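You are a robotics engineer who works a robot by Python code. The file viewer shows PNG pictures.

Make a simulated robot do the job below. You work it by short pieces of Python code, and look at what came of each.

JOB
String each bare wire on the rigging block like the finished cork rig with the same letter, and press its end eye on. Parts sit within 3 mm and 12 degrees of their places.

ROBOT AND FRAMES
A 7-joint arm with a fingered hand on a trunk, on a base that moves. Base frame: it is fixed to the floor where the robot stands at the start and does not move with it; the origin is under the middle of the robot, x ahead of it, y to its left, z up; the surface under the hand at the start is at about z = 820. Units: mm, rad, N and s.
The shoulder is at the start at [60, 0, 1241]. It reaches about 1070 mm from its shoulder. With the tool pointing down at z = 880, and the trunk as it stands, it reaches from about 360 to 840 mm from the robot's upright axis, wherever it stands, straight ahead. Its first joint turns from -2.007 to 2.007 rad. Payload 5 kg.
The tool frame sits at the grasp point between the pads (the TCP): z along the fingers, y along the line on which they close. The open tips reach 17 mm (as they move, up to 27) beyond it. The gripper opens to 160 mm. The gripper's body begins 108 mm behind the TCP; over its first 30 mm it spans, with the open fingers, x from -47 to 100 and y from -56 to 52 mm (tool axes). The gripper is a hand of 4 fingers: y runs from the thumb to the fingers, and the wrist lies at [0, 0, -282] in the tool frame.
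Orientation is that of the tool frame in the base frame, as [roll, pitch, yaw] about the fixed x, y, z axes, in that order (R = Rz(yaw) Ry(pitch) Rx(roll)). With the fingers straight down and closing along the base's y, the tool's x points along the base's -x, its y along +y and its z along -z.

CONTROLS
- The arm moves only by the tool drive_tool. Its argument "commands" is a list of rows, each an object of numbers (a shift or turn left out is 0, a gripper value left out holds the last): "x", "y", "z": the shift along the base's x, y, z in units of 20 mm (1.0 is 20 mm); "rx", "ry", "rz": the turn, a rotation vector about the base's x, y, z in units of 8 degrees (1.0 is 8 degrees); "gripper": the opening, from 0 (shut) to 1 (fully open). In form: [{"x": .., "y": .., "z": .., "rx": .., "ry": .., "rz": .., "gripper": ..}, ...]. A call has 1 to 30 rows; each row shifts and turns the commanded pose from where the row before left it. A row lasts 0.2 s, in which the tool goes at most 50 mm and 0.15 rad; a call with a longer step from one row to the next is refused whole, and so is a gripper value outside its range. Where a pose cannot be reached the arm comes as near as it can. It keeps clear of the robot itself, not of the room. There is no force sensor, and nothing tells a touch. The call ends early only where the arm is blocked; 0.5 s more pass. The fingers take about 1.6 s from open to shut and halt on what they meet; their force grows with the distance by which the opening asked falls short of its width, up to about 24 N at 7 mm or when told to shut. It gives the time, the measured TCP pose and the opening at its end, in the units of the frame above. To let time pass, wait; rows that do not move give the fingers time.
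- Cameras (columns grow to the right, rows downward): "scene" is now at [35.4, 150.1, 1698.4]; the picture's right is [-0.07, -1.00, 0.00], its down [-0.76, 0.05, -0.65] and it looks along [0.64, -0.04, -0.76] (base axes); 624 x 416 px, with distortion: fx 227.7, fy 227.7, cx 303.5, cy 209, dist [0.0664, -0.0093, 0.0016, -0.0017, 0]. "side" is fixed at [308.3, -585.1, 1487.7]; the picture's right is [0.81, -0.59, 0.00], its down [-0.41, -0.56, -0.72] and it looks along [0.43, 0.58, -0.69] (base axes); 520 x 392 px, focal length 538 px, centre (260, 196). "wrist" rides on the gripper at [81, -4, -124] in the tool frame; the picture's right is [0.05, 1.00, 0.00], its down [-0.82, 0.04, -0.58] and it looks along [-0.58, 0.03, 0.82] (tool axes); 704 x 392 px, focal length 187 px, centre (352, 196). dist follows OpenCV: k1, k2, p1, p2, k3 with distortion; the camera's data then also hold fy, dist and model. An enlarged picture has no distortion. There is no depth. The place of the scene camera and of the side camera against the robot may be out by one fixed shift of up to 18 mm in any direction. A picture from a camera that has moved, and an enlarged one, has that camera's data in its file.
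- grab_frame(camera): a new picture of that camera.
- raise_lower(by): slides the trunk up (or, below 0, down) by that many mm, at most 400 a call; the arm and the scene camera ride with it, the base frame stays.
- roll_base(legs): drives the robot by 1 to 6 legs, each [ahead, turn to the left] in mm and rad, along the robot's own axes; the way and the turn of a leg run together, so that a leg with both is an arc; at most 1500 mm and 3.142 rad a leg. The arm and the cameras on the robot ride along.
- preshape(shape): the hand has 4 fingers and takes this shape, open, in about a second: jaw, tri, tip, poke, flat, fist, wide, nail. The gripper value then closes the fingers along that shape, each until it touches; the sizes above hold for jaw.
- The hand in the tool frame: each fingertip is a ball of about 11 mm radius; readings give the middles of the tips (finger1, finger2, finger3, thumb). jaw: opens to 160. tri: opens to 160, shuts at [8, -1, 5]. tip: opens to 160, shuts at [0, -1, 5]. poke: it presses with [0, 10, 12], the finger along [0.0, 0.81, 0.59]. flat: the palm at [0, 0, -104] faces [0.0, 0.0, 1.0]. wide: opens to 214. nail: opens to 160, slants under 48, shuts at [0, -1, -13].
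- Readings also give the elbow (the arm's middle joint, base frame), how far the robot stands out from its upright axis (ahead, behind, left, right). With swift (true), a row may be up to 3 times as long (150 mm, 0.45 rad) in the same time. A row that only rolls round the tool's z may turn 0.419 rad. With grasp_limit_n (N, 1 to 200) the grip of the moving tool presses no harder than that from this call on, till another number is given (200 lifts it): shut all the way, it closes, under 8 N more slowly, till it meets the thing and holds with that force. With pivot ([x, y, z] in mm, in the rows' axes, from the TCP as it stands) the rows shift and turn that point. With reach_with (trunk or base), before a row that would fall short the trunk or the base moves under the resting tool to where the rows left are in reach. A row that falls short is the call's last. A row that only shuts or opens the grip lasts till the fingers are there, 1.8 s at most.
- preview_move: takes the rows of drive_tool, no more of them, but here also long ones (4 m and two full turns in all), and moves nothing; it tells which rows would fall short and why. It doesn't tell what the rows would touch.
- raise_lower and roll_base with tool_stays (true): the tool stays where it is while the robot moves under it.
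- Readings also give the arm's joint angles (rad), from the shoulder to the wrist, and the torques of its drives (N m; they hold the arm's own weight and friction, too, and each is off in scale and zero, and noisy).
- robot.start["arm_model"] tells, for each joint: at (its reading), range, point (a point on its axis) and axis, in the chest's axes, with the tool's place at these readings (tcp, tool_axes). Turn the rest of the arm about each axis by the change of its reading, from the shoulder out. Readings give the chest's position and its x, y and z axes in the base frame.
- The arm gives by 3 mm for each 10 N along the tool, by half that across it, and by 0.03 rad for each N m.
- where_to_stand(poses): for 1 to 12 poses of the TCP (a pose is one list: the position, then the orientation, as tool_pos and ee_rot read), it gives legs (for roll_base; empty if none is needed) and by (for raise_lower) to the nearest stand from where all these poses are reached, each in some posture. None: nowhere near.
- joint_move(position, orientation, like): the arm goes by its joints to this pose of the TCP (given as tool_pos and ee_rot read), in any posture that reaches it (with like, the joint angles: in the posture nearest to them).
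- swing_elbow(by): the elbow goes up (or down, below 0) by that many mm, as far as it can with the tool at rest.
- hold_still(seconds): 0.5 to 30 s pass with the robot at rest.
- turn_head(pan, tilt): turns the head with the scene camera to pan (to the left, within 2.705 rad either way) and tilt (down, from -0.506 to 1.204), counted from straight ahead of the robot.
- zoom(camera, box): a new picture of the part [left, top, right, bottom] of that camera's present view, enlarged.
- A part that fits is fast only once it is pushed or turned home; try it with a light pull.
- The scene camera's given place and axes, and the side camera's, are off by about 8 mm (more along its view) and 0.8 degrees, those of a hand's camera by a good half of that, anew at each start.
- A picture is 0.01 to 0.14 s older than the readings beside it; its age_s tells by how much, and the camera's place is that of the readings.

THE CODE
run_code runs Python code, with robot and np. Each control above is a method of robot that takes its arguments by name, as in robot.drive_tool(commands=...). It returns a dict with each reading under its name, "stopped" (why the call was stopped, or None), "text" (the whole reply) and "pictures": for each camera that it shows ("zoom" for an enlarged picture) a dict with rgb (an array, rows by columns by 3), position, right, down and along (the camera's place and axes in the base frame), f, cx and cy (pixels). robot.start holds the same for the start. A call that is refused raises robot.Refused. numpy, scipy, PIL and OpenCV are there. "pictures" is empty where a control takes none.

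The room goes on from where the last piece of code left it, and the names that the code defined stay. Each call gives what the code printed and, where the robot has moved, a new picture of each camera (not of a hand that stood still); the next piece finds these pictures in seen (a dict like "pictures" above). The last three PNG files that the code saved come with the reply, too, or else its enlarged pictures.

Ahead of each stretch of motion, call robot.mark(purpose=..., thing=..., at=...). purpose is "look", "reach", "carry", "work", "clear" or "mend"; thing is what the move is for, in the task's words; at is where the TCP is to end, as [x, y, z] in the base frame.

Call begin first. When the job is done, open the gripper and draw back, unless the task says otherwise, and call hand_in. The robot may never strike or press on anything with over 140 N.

Request:
begin()

```text
The code runs in /workdir/runs/start0.
time: 0.0
tool_pos: [599.6, -187.9, 1190.2]
ee_rot: [-3.14, 0.001, 3.141]
finger_gap: 160.2
shape: jaw
fingertips: [[30.6, 89.4, 7.0], [0.5, 90.4, 7.0], [-30.1, 89.8, 7.0], [-0.3, -92.2, 4.1]]
joint angles: [0.48, 0.421, 0.19, 1.534, -0.487, 1.414, -2.25]
joint torques: [2.38, -17.48, 1.82, -8.42, 0.13, 0.1, 0.04]
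elbow: [235.9, -80.5, 1575.8]
trunk travel left (down, up): [-850.0, 140.0]
robot x, y, heading: [-1.6, 2.0, 0.001]
stands out: [666.0, 302.0, 345.0, 345.0]
chest position: [1.0, -0.2, 1241.3]
chest axes: [[1.0, 0.0, -0.0001], [0.0, 1.0, 0.0], [0.0001, 0.0, 1.0]]
head pan, tilt: [-0.068, 0.869]
at 0 s; pictures: scene, wrist, side
```

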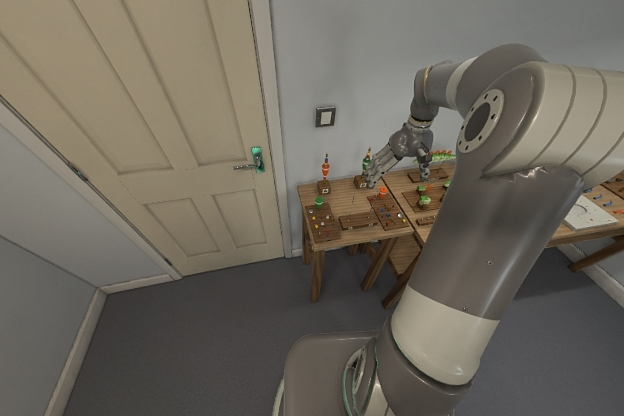

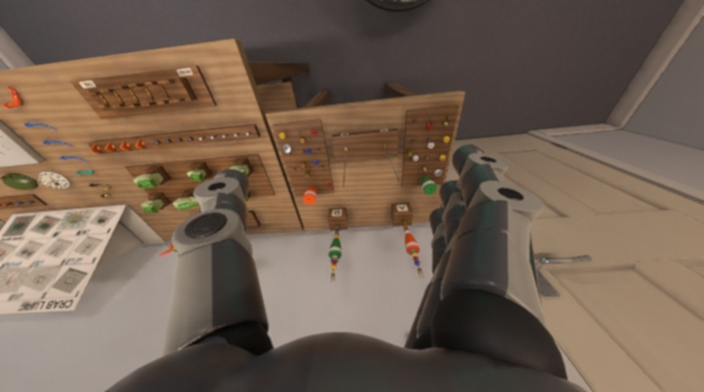

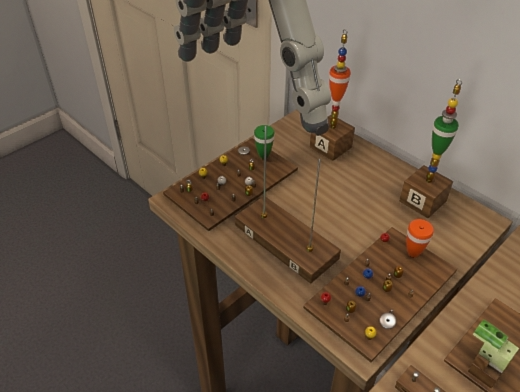

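```python
from PIL import Image
import pickle
print(robot.start.keys())
print(robot.start['arm_model'])
for k,v in robot.start['pictures'].items():
    print(k,{a:b for a,b in v.items() if a!='rgb'})
def sv(p,name):
    Image.fromarray(p['rgb']).save(name)
Z={}
def zoom(cam,box,name=None):
    r=robot.zoom(camera=cam,box=box)
    p=r['pictures']['zoom']
    if name:
        Z[name]=p
        sv(p,name+'.png')
    return p
p=zoom('side',[300,20,400,170],'zA')
print({a:b for a,b in p.items() if a!='rgb'},p['rgb'].shape)
p=zoom('side',[390,70,490,220],'zB')
p=zoom('side',[150,110,310,240],'zL')
```

```text
dict_keys(['stopped', 'text', 'time', 'tool_pos', 'ee_rot', 'finger_gap', 'shape', 'fingertips', 'joint angles', 'joint torques', 'elbow', 'trunk travel left (down, up)', 'robot x, y, heading', 'stands out', 'chest position', 'chest axes', 'head pan, tilt', 'pictures', 'arm_model'])
{'at': [0.47944, 0.41975, 0.19024, 1.53502, -0.48677, 1.41389, -2.24938], 'range': [[-1.95477, 1.95477], [-0.31416, 2.70526], [-2.56563, 2.56563], [0.03491, 2.56563], [-2.86234, 2.86234], [-2.86234, 2.86234], [-3.00197, 3.00197]], 'point': [[59.9, 0.0, -99.9], [59.9, 0.0, 0.1], [101.9, -21.8, 106.1], [234.7, -82.5, 337.5], [360.4, -121.3, 328.0], [599.7, -188.8, 229.8], [599.7, -188.8, 159.8]], 'axis': [[0.0001, 0.0, -1.0], [0.4613, 0.8872, 0.0], [0.3615, -0.188, 0.9132], [0.2998, 0.9509, 0.0771], [0.8952, -0.2525, -0.3672], [0.5437, 0.674, -0.5001], [0.0001, 0.0, -1.0]], 'slides': [False, False, False, False, False, False, False], 'tcp': [599.7, -188.8, -51.9], 'tool_axes': [[-1.0, 0.0001, -0.0001], [0.0001, 1.0, 0.0], [0.0001, 0.0, -1.0]]}
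scene {'position': array([  35.4,  150.1, 1698.4]), 'right': array([-0.0684, -0.9977,  0.    ]), 'down': array([-0.7622,  0.0522, -0.6453]), 'along': array([ 0.6438, -0.0441, -0.7639]), 'f': 227.7, 'cx': 303.5, 'cy': 209.0, 'fy': 227.7, 'dist': array([ 0.0664, -0.0093,  0.0016, -0.0017,  0.    ]), 'model': 'radial', 'age_s': 0.025}
wrist {'position': array([ 517.9, -193.1, 1314.5]), 'right': array([-5.100e-02,  9.987e-01, -1.000e-04]), 'down': array([0.8141, 0.0416, 0.5793]), 'along': array([ 0.5785,  0.0295, -0.8152]), 'f': 187.1, 'cx': 352.0, 'cy': 196.0, 'age_s': 0.048}
side {'position': array([ 308.3, -585.1, 1487.7]), 'right': array([ 0.8056, -0.5924,  0.    ]), 'down': array([-0.4104, -0.5581, -0.7212]), 'along': array([ 0.4273,  0.581 , -0.6927]), 'f': 538.5, 'cx': 260.0, 'cy': 196.0, 'age_s': 0.07}
{'position': array([ 308.3, -585.1, 1487.7]), 'right': array([ 0.8056, -0.5924,  0.    ]), 'down': array([-0.4104, -0.5581, -0.7212]), 'along': array([ 0.4273,  0.581 , -0.6927]), 'f': 1407.3, 'cx': 24.8, 'cy': 459.9, 'age_s': 0.07} (392, 520, 3)
at 0 s; pictures: zA.png, zB.png, zL.png
```

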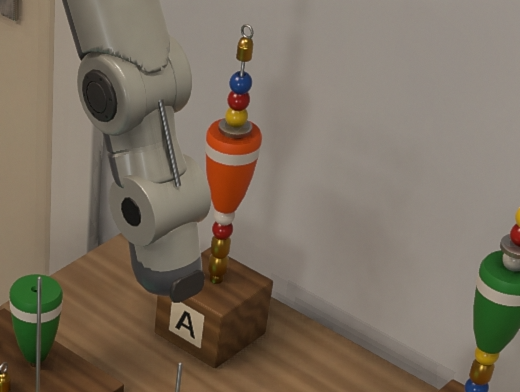

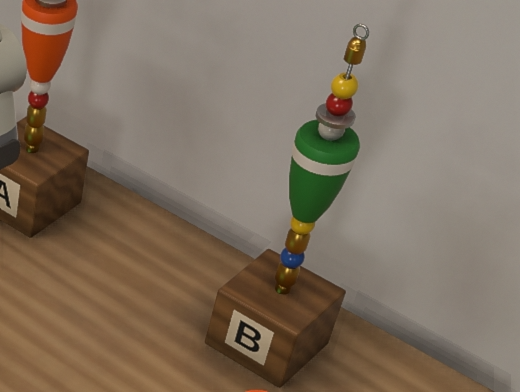

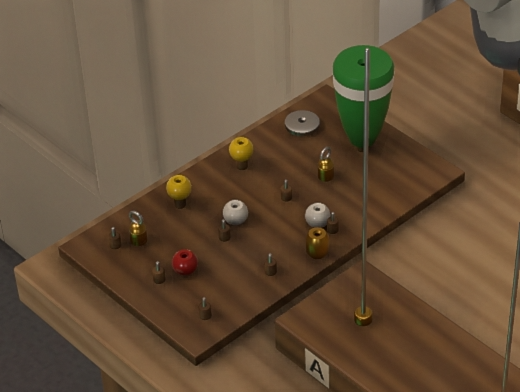

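```python
def big(p,name,s=2):
    im=Image.fromarray(p['rgb']); im=im.resize((im.width*s,im.height*s),Image.LANCZOS); im.save(name)
def mont(ps,name,s=1,cols=None):
    ims=[p['rgb'] if isinstance(p,dict) else p for p in ps]
    cols=cols or len(ims)
    h=max(i.shape[0] for i in ims);w=max(i.shape[1] for i in ims)
    rows=(len(ims)+cols-1)//cols
    M=np.zeros((rows*h,cols*w,3),np.uint8)
    for k,i in enumerate(ims):
        M[(k//cols)*h:(k//cols)*h+i.shape[0],(k%cols)*w:(k%cols)*w+i.shape[1]]=i
    im=Image.fromarray(M)
    if s!=1: im=im.resize((int(im.width*s),int(im.height*s)),Image.LANCZOS)
    im.save(name)
a1=zoom('side',[300,22,387,87]); a2=zoom('side',[295,75,382,140])
b1=zoom('side',[410,72,497,137]); b2=zoom('side',[395,130,482,195])
mont([a1,b1,a2,b2],'m1.png',1.5,2)
r1=zoom('side',[300,270,387,335]); r2=zoom('side',[360,215,447,280]);r3=zoom('side',[325,295,412,360]);r4=zoom('side',[345,250,432,315])
mont([r1,r2,r3,r4],'m2.png',1.5,2)
l1=zoom('side',[160,160,247,225]); l2=zoom('side',[210,120,297,185]);l3=zoom('side',[230,190,317,255]);l4=zoom('side',[270,215,357,280])
mont([l1,l2,l3,l4],'m3.png',1.5,2)
```

```text
at 0 s; pictures: m1.png, m2.png, m3.png
```

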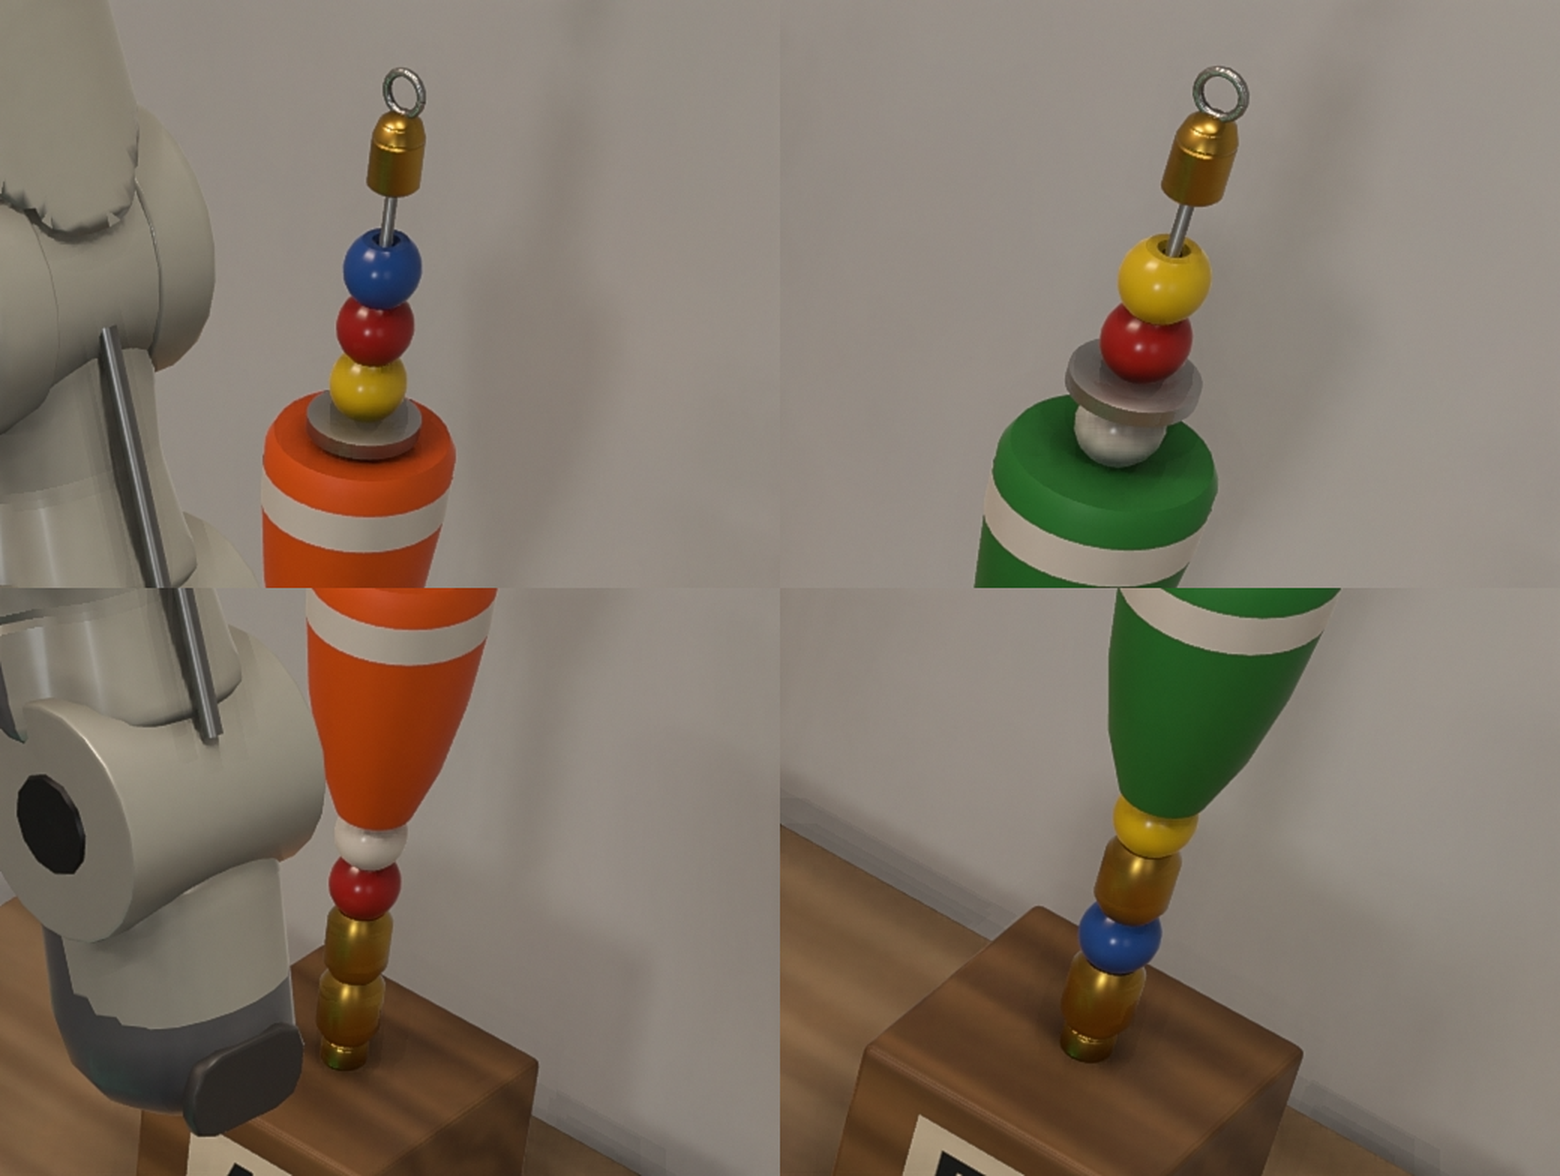

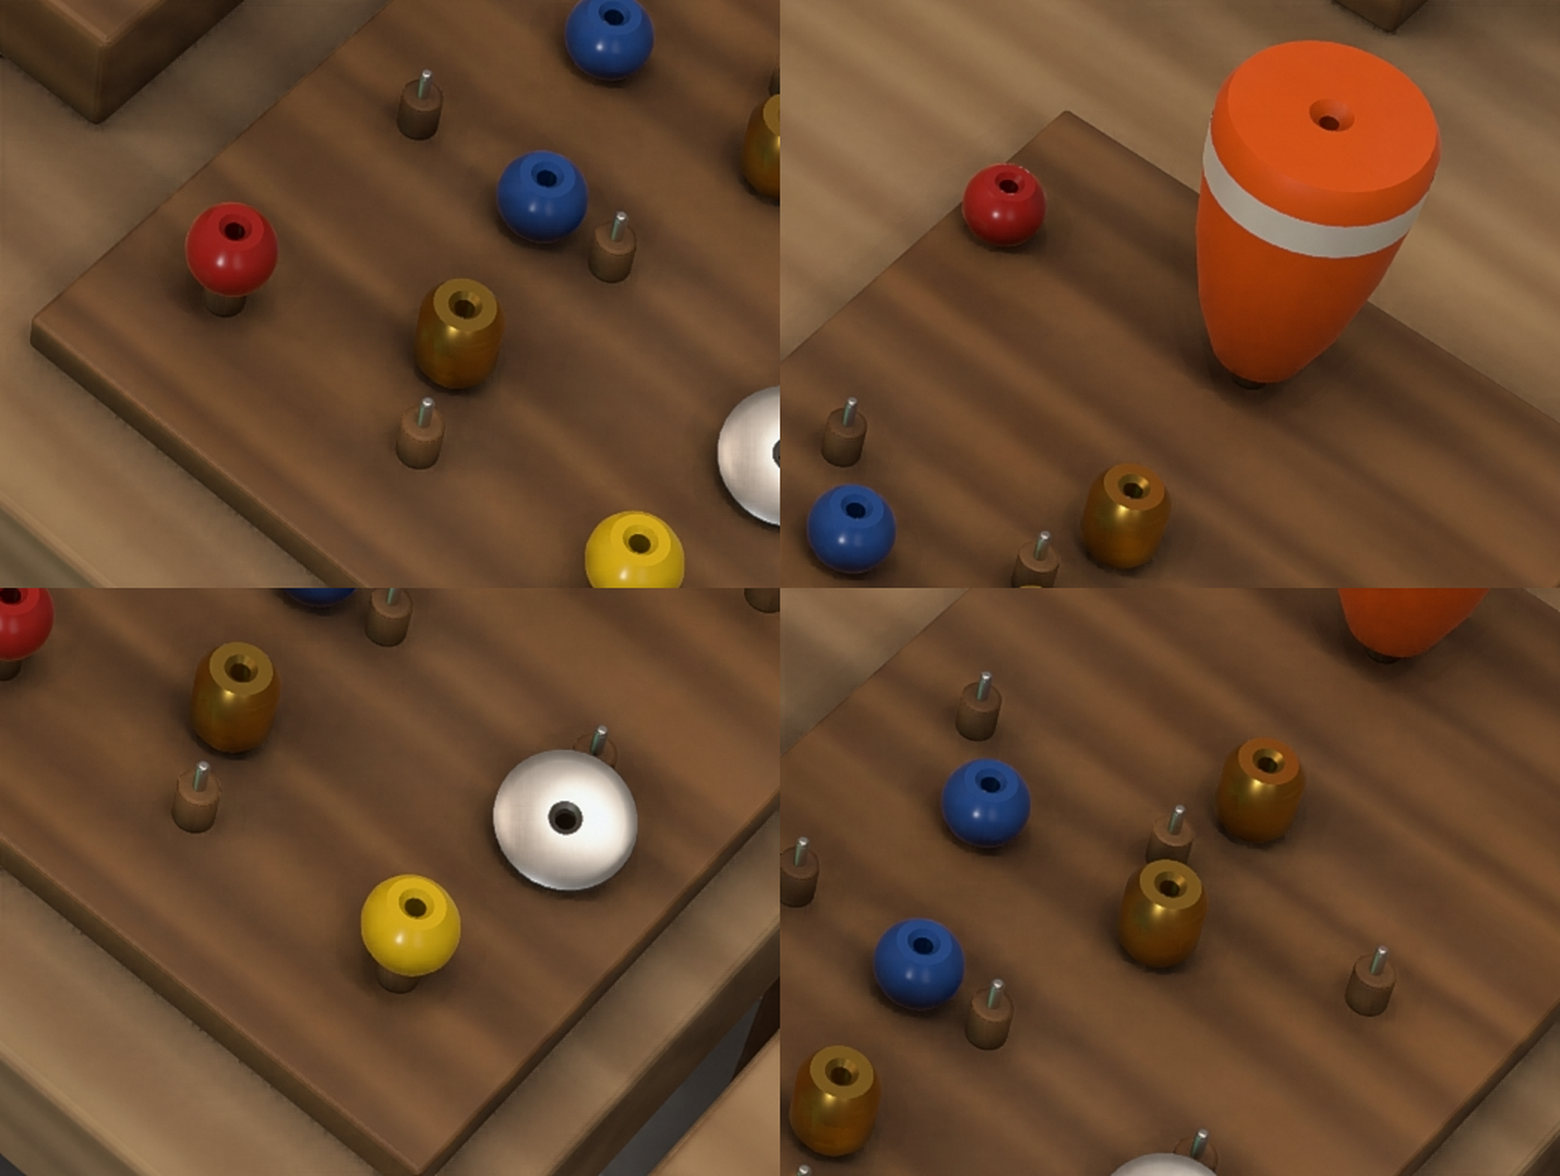

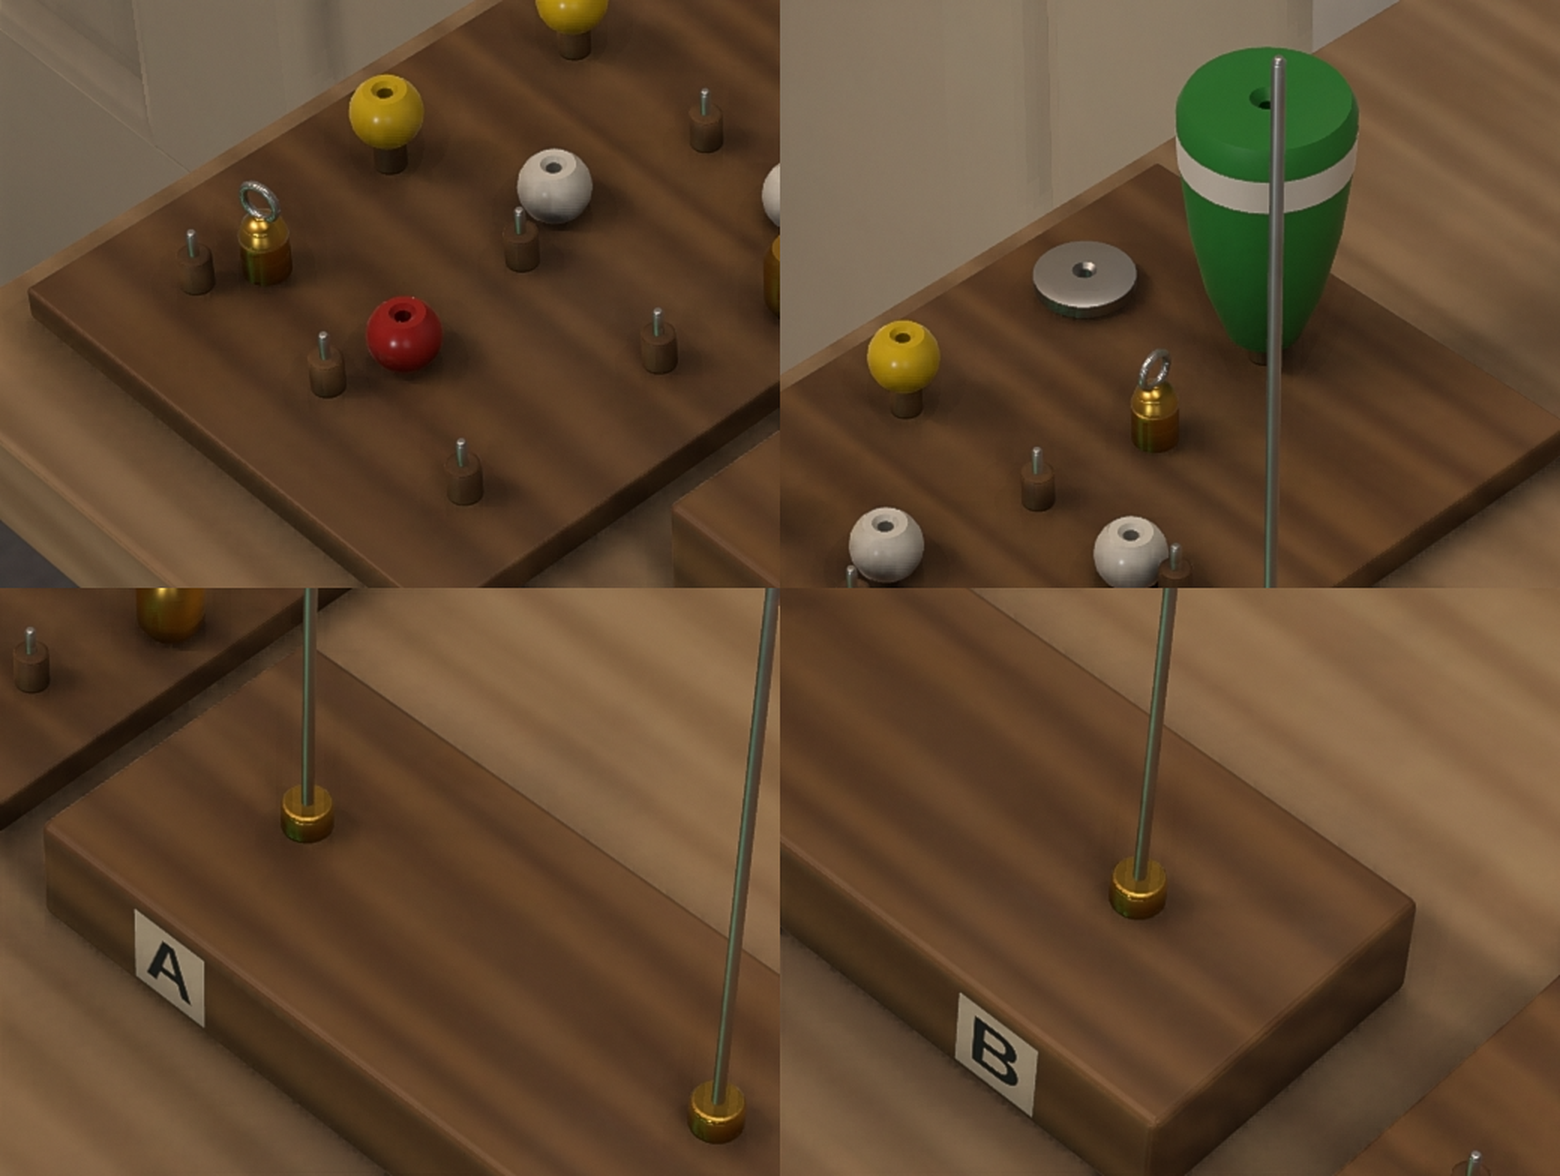

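```python
s1=zoom('scene',[295,170,399,240],'s1'); s2=zoom('scene',[330,185,434,255],'s2')
mont([s1,s2],'m1.png',1.3,1)
w1=zoom('wrist',[255,105,372,215],'w1'); w2=zoom('wrist',[355,95,472,205],'w2')
print(w1['rgb'].shape,w1['f'])
w1=zoom('wrist',[255,110,372,175],'w1'); w2=zoom('wrist',[355,95,472,160],'w2');w3=zoom('wrist',[255,160,372,225],'w3'); w4=zoom('wrist',[355,145,472,210],'w4')
mont([w1,w2,w3,w4],'m2.png',1.2,2)
w5=zoom('wrist',[290,215,407,285],'w5'); w6=zoom('wrist',[350,215,467,285],'w6')
mont([w5,w6],'m3.png',1.2,2)
```

```text
(392, 704, 3) 666.7
at 0 s; pictures: w5.png, w6.png, m3.png
```

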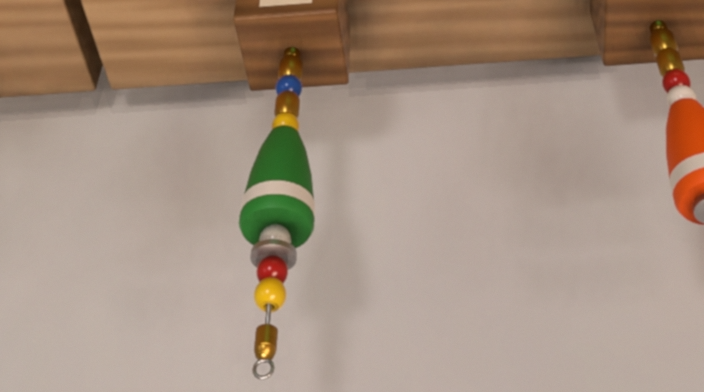

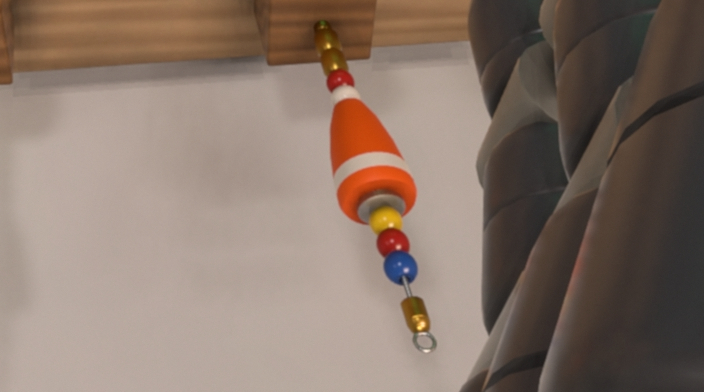

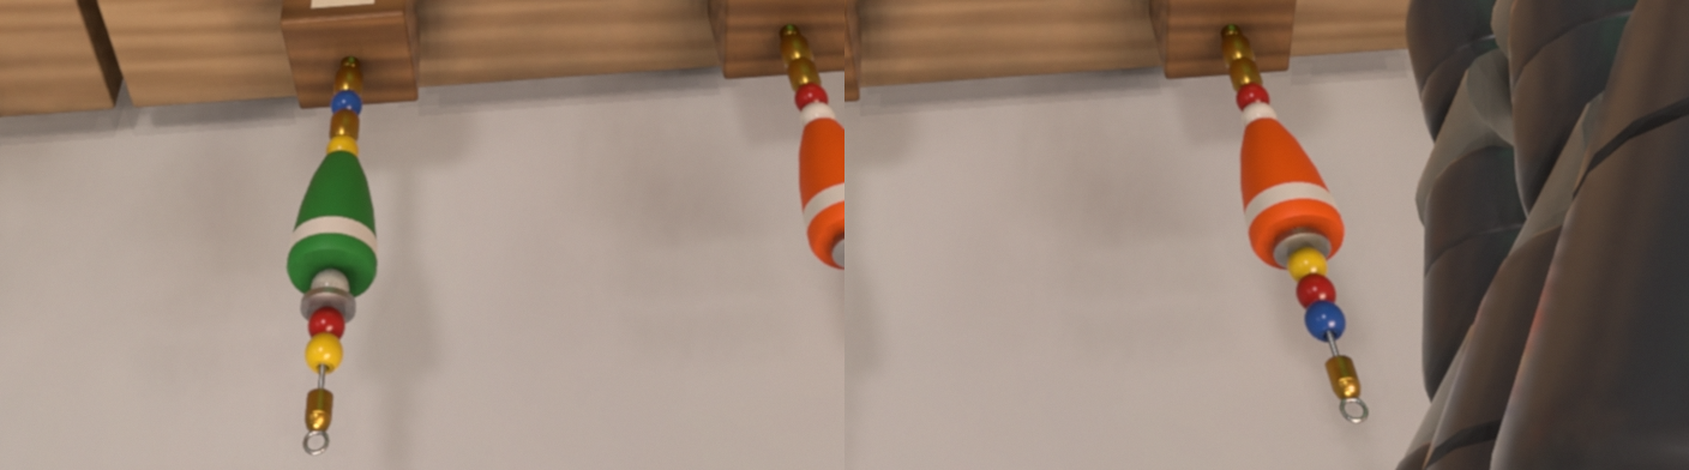

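View /workdir/runs/start0/m1.png

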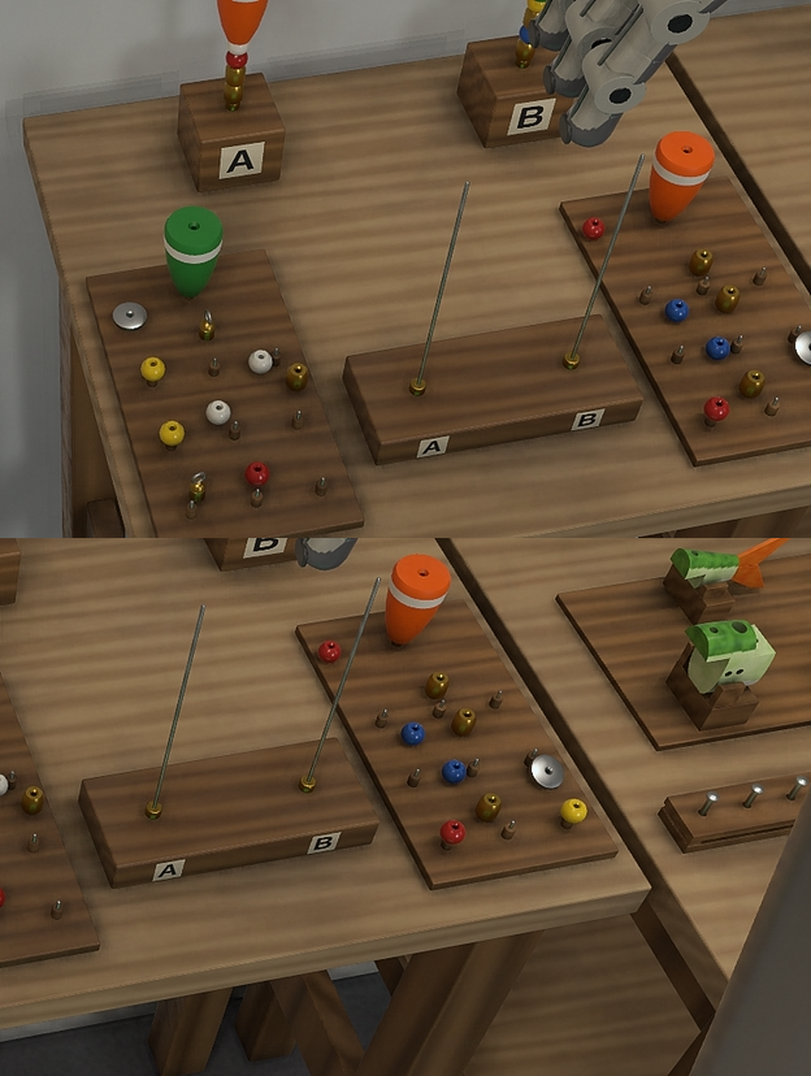

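View /workdir/runs/start0/m2.png

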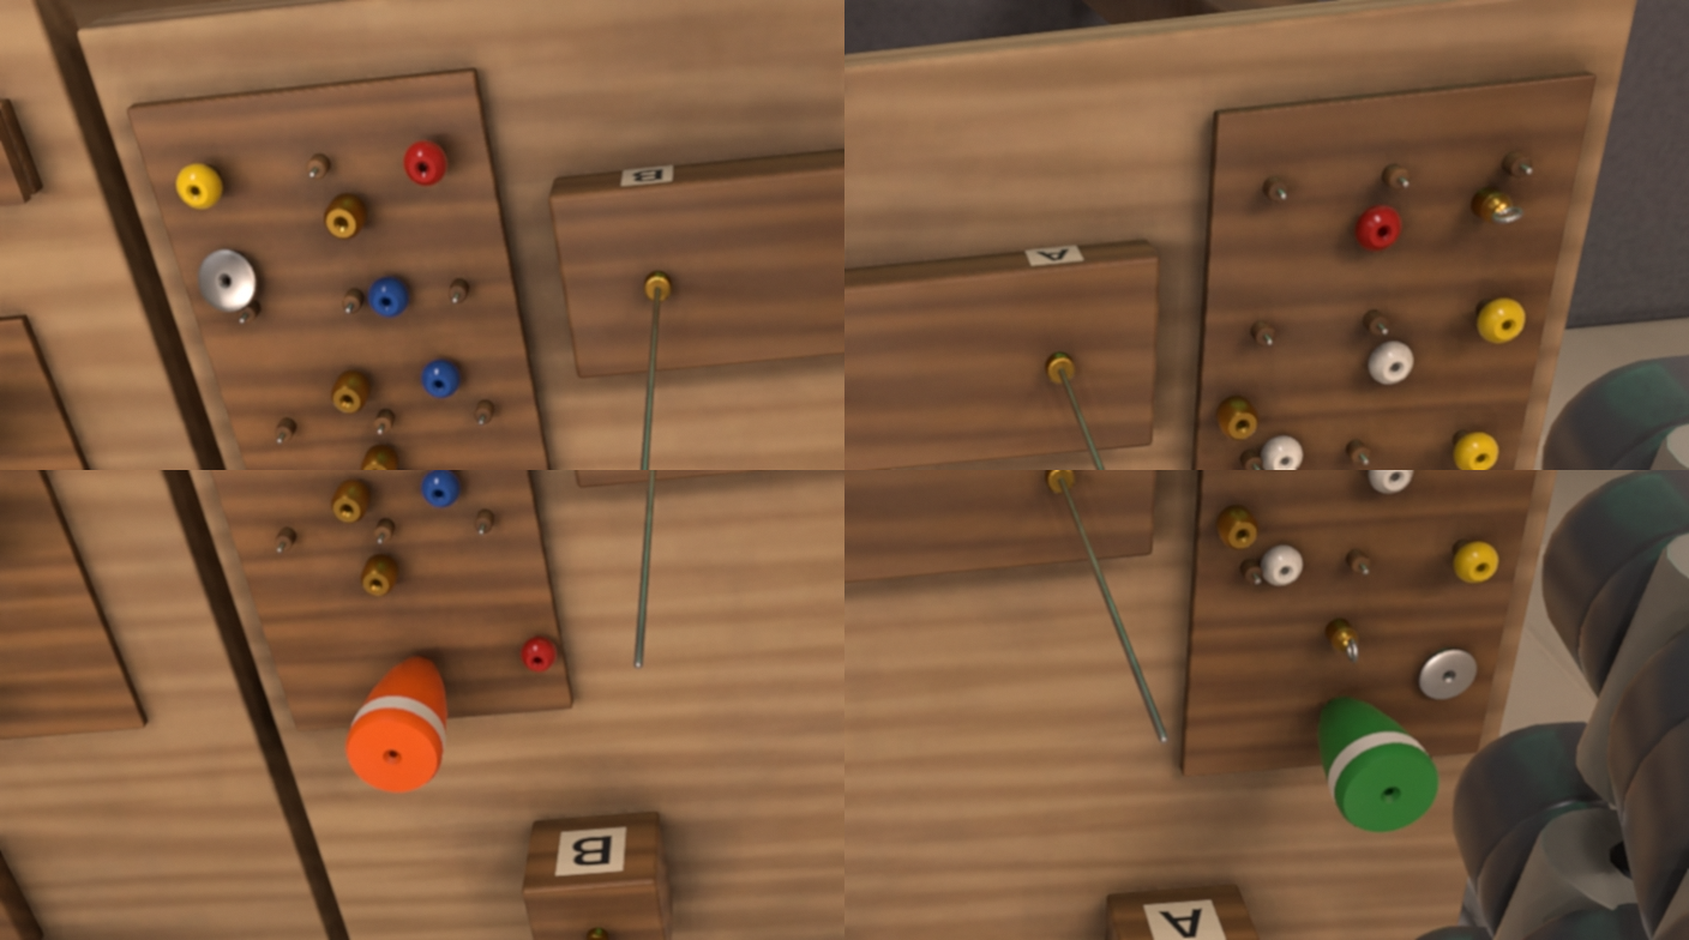

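```python
import cv2
from scipy.spatial.transform import Rotation as Rot
from scipy.optimize import least_squares
np.set_printoptions(precision=2,suppress=True,linewidth=160)
def ray(p,u,v):
    d=p['right']*(u-p['cx'])/p['f']+p['down']*(v-p['cy'])/p['f']+p['along']
    return np.array(p['position'],float),d/np.linalg.norm(d)
def proj(p,X):
    d=np.asarray(X,float)-p['position']
    z=d@p['along']
    return np.stack([p['cx']+p['f']*(d@p['right'])/z,p['cy']+p['f']*(d@p['down'])/z],-1)
def tri(rays):
    A=np.zeros((3,3));b=np.zeros(3)
    for o,d in rays:
        P=np.eye(3)-np.outer(d,d);A+=P;b+=P@o
    X=np.linalg.solve(A,b)
    return X,[round(float(np.linalg.norm(np.cross(X-o,d))),1) for o,d in rays]
def mr(ps,cols,s,u,v):
    h,w=ps[0]['rgb'].shape[:2]
    u/=s;v/=s
    k=int(v//h)*cols+int(u//w)
    return ray(ps[k],u%w,v%h)
W=lambda u,v:mr([w1,w2,w3,w4],2,1.2,u,v)
S=lambda u,v:mr([s1,s2],1,1.3,u,v)
SR=lambda u,v:mr([r1,r2,r3,r4],2,1.5,u,v)
SL=lambda u,v:mr([l1,l2,l3,l4],2,1.5,u,v)
obs={
'wAtop':[W(1163,739),S(467,183),SL(1279,60)],
'wAbase':[W(1062,371),S(418,384),SL(308,803)],
'wBbase':[W(657,290),S(572,358),SL(1140,878)],
'wBtop':[W(639,664),S(642,156)],
'green':[W(1390,793),S(194,226),SL(1264,98)],
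'orange':[W(392,754),S(687,150),SR(1331,116)],
'yL1':[W(1501,320),S(172,434),SL(386,112)],
'yL2':[W(1476,562),S(153,369),SL(904,357)],
'wh1':[W(1391,362),S(218,412),SL(555,186)],
'wh2':[W(1282,565),S(260,361),SL(1131,553)],
'redL':[W(1379,227),S(258,473),SL(404,334)],
'washL':[W(1449,677),S(129,314),SL(1085,269)],
'eye1':[W(1492,205),S(197,490),SL(265,255)],
'eye2':[W(1340,635),S(207,328),SL(1155,425)],
'brL':[W(1237,417),S(297,376)],
'redR1':[W(425,162),S(717,408),SR(232,249)],
'redR2':[W(539,653),S(594,228),SR(1004,205)],
'yR':[W(199,186),S(574,811),SR(411,925)],
'bl1':[W(388,296),S(718,348),SR(542,197)],
'bl2':[W(440,378),S(677,310),SR(986,803)],
'br1top':[W(341,222),S(754,377),SR(464,305)],
'br2top':[W(346,398),S(731,293),SR(1170,886)],
'br3top':[W(376,582),S(703,256),SR(1268,763)],
'washR':[W(226,280),S(548,771),SR(565,817)],
'pegR1':[W(314,172),S(510,822),SR(427,402)],
'pegL1':[W(1283,195),S(322,478),SL(461,442)],
'cornerR':[W(476,69),S(697,460),SR(33,320)],
'cornerL':[W(1594,75),SL(30,288)],
}
P0={}
for k,v in obs.items():
    X,e=tri(v);P0[k]=X;print(k,X,e)
```

```text
wAtop [ 674.7 -101.6 1034. ] [7.4, 9.8, 4.2]
wAbase [ 675.6  -100.4   857.88] [8.3, 10.2, 4.6]
wBbase [ 689.83 -198.43  857.7 ] [8.9, 10.8, 4.1]
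wBtop [ 698.88 -203.18 1018.77] [8.1, 8.1]
green [768.35  26.35 907.14] [7.2, 9.0, 4.6]
orange [ 814.11 -294.17  907.02] [7.8, 10.5, 2.8]
yL1 [653.28  51.2  850.38] [7.9, 9.5, 5.8]
yL2 [701.49  57.49 852.21] [7.7, 9.3, 5.2]
wh1 [672.54  20.53 843.28] [7.7, 9.2, 5.3]
wh2 [709.31 -10.42 844.53] [7.7, 9.4, 4.7]
redL [626.54   2.82 842.66] [7.9, 9.2, 5.4]
washL [752.75  67.07 844.53] [7.6, 9.3, 5.0]
eye1 [618.13  39.97 840.18] [7.9, 8.8, 5.5]
eye2 [736.89  19.08 844.27] [7.6, 8.4, 4.2]
brL [701.82 -31.88 831.62] [7.0, 7.0]
redR1 [ 652.13 -278.88  848.94] [8.9, 10.9, 4.3]
redR2 [ 804.32 -244.76  847.25] [8.2, 10.5, 2.5]
yR [ 663.84 -357.3   848.01] [9.5, 11.8, 4.4]
bl1 [ 702.93 -297.19  842.62] [9.0, 11.1, 3.7]
bl2 [ 734.03 -280.18  844.06] [8.8, 10.9, 3.3]
br1top [ 673.81 -308.85  849.79] [9.0, 11.2, 4.3]
br2top [ 739.62 -314.24  852.68] [9.0, 11.8, 3.6]
br3top [ 770.81 -305.86  853.32] [8.7, 11.3, 3.2]
washR [ 699.44 -355.29  842.92] [9.3, 11.7, 3.9]
pegR1 [ 658.56 -317.21  846.42] [8.6, 10.8, 4.4]
pegL1 [616.76 -33.46 848.16] [7.9, 9.2, 5.7]
cornerR [ 625.59 -262.72  832.89] [8.4, 10.6, 4.6]
cornerL [579.61  57.6  845.85] [5.3, 5.3]
at 0 s; pictures: none, as the robot has not moved
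```

```python
C0={k:{a:np.array(b,float) for a,b in v.items() if a in('position','right','down','along')} for k,v in robot.start['pictures'].items()}
def camof(o):
    return min(C0,key=lambda k:np.linalg.norm(C0[k]['position']-o))
names=[k for k in obs if k not in('cornerL',)]
cams=['wrist','scene','side']
def res(x):
    out=[]
    cp={c:x[6*i:6*i+6] for i,c in enumerate(cams)}
    for j,n in enumerate(names):
        X=x[18+3*j:21+3*j]
        for o,d in obs[n]:
            c=camof(o);o2=o+cp[c][:3];d2=Rot.from_rotvec(cp[c][3:]).apply(d)
            out+=list(np.cross(X-o2,d2)/0.5)
    for c,s,a in(('wrist',3,0.005),('scene',10,0.009),('side',10,0.009)):
        out+=list(cp[c][:3]/s)+list(cp[c][3:]/a)
    return np.array(out)
x0=np.concatenate([np.zeros(18)]+[P0[n] for n in names])
sol=least_squares(res,x0,loss='soft_l1',x_scale=np.r_[[1,1,1,.001,.001,.001]*3,np.ones(len(x0)-18)])
x=sol.x
CP={c:x[6*i:6*i+6].copy() for i,c in enumerate(cams)}
for c in cams: print(c,CP[c][:3],np.degrees(CP[c][3:]))
P1={}
for j,n in enumerate(names):
    P1[n]=x[18+3*j:21+3*j]
    print(n,P1[n],tri([(o+CP[camof(o)][:3],Rot.from_rotvec(CP[camof(o)][3:]).apply(d)) for o,d in obs[n]])[1])
```

```text
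wrist [-1.13  0.61 -0.27] [-0.01 -0.04 -0.17]
scene [ 9.8  -3.82  6.64] [ 0.09 -0.01  0.64]
side [ 5.39 -3.21 -2.61] [-0.34 -0.13 -0.01]
wAtop [ 685.83 -100.22 1027.94] [0.1, 0.1, 0.1]
wAbase [ 686.04 -100.02  851.05] [0.2, 0.3, 0.1]
wBbase [ 700.67 -199.19  850.94] [0.4, 0.3, 0.2]
wBtop [ 700.64 -199.2  1027.5 ] [0.0, 0.0]
green [781.69  30.07 898.01] [0.4, 0.1, 0.2]
orange [ 829.82 -296.    897.55] [0.3, 0.1, 0.1]
yL1 [662.94  52.97 843.8 ] [0.1, 0.5, 0.4]
yL2 [712.42  60.2  844.27] [0.1, 0.2, 0.2]
wh1 [682.72  22.27 836.1 ] [0.2, 0.0, 0.2]
wh2 [720.63  -8.48 836.32] [0.1, 0.1, 0.1]
redL [635.6    3.62 836.88] [0.3, 0.1, 0.2]
washL [765.31  70.78 835.09] [0.2, 0.3, 0.2]
eye1 [626.99  41.   834.46] [0.3, 0.2, 0.4]
eye2 [749.04  21.9  835.05] [0.0, 0.9, 1.0]
brL [705.36 -29.67 838.69] [0.3, 0.3]
redR1 [ 661.74 -280.64  844.22] [0.2, 0.2, 0.2]
redR2 [ 819.39 -245.79  837.07] [0.4, 0.4, 0.3]
yR [ 673.51 -359.65  843.83] [0.4, 0.3, 0.1]
bl1 [ 713.95 -299.11  836.34] [0.2, 0.1, 0.3]
bl2 [ 746.17 -281.89  836.53] [0.1, 0.1, 0.3]
br1top [ 683.93 -310.83  844.65] [0.5, 0.4, 0.2]
br2top [ 751.86 -316.37  845.47] [0.2, 0.5, 0.3]
br3top [ 784.25 -307.9   844.95] [0.2, 0.3, 0.2]
washR [ 710.11 -357.75  837.52] [0.2, 0.2, 0.1]
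pegR1 [ 668.26 -319.29  841.93] [0.6, 0.5, 0.2]
pegL1 [625.64 -33.11 842.89] [0.5, 0.3, 0.2]
cornerR [ 634.62 -264.52  828.89] [0.8, 0.5, 0.4]
at 0 s; pictures: none, as the robot has not moved
```

```python
def Rof(p): 
    R=np.stack([p['right'],p['down'],p['along']],1).astype(float)
    U,_,Vt=np.linalg.svd(R);return U@Vt
# corrections in each camera's own frame
CC={}
for c in cams:
    R=Rof(C0[c]); CC[c]=np.r_[R.T@CP[c][:3],R.T@CP[c][3:]]
def cor(p,c,cc=None):
    cc=CC[c] if cc is None else cc
    R=Rof(p); q=dict(p)
    q['position']=np.array(p['position'],float)+R@cc[:3]
    R2=R@Rot.from_rotvec(cc[3:]).as_matrix()
    q['right'],q['down'],q['along']=R2.T
    return q
def ortho(p,z,x0,x1,y0,y1,s=3):
    xs=np.arange(x1,x0,-1/s);ys=np.arange(y1,y0,-1/s)
    X,Y=np.meshgrid(xs,ys,indexing='ij')
    uv=proj(p,np.stack([X,Y,np.full_like(X,z)],-1)).astype(np.float32)-0.5
    im=cv2.remap(p['rgb'],uv[...,0],uv[...,1],cv2.INTER_CUBIC)
    for xx in range(int(np.ceil(x0/50))*50,int(x1),50):
        r=int((x1-xx)*s);cv2.line(im,(0,r),(12,r),(255,255,255),1);cv2.putText(im,str(xx),(14,r+4),0,0.4,(255,255,255))
    for yy in range(int(np.ceil(y0/50))*50,int(y1),50):
        c=int((y1-yy)*s);cv2.line(im,(c,0),(c,12),(255,255,255),1);cv2.putText(im,str(yy),(c-10,24),0,0.4,(255,255,255))
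    return im
wl=zoom('wrist',[350,90,510,205]);wr=zoom('wrist',[230,110,390,225])
Image.fromarray(np.hstack([ortho(cor(wl,'wrist'),836,580,830,-130,110),ortho(cor(wr,'wrist'),836,610,860,-400,-160)])).save('m1.png')
a=zoom('side',[170,0,257,65]);b=zoom('side',[270,60,357,125]);c=zoom('scene',[350,140,440,200]);d=zoom('side',[160,0,360,150])
mont([a,b,c,d],'m2.png',1.4,2)
```

```text
at 0 s; pictures: m1.png, m2.png
```

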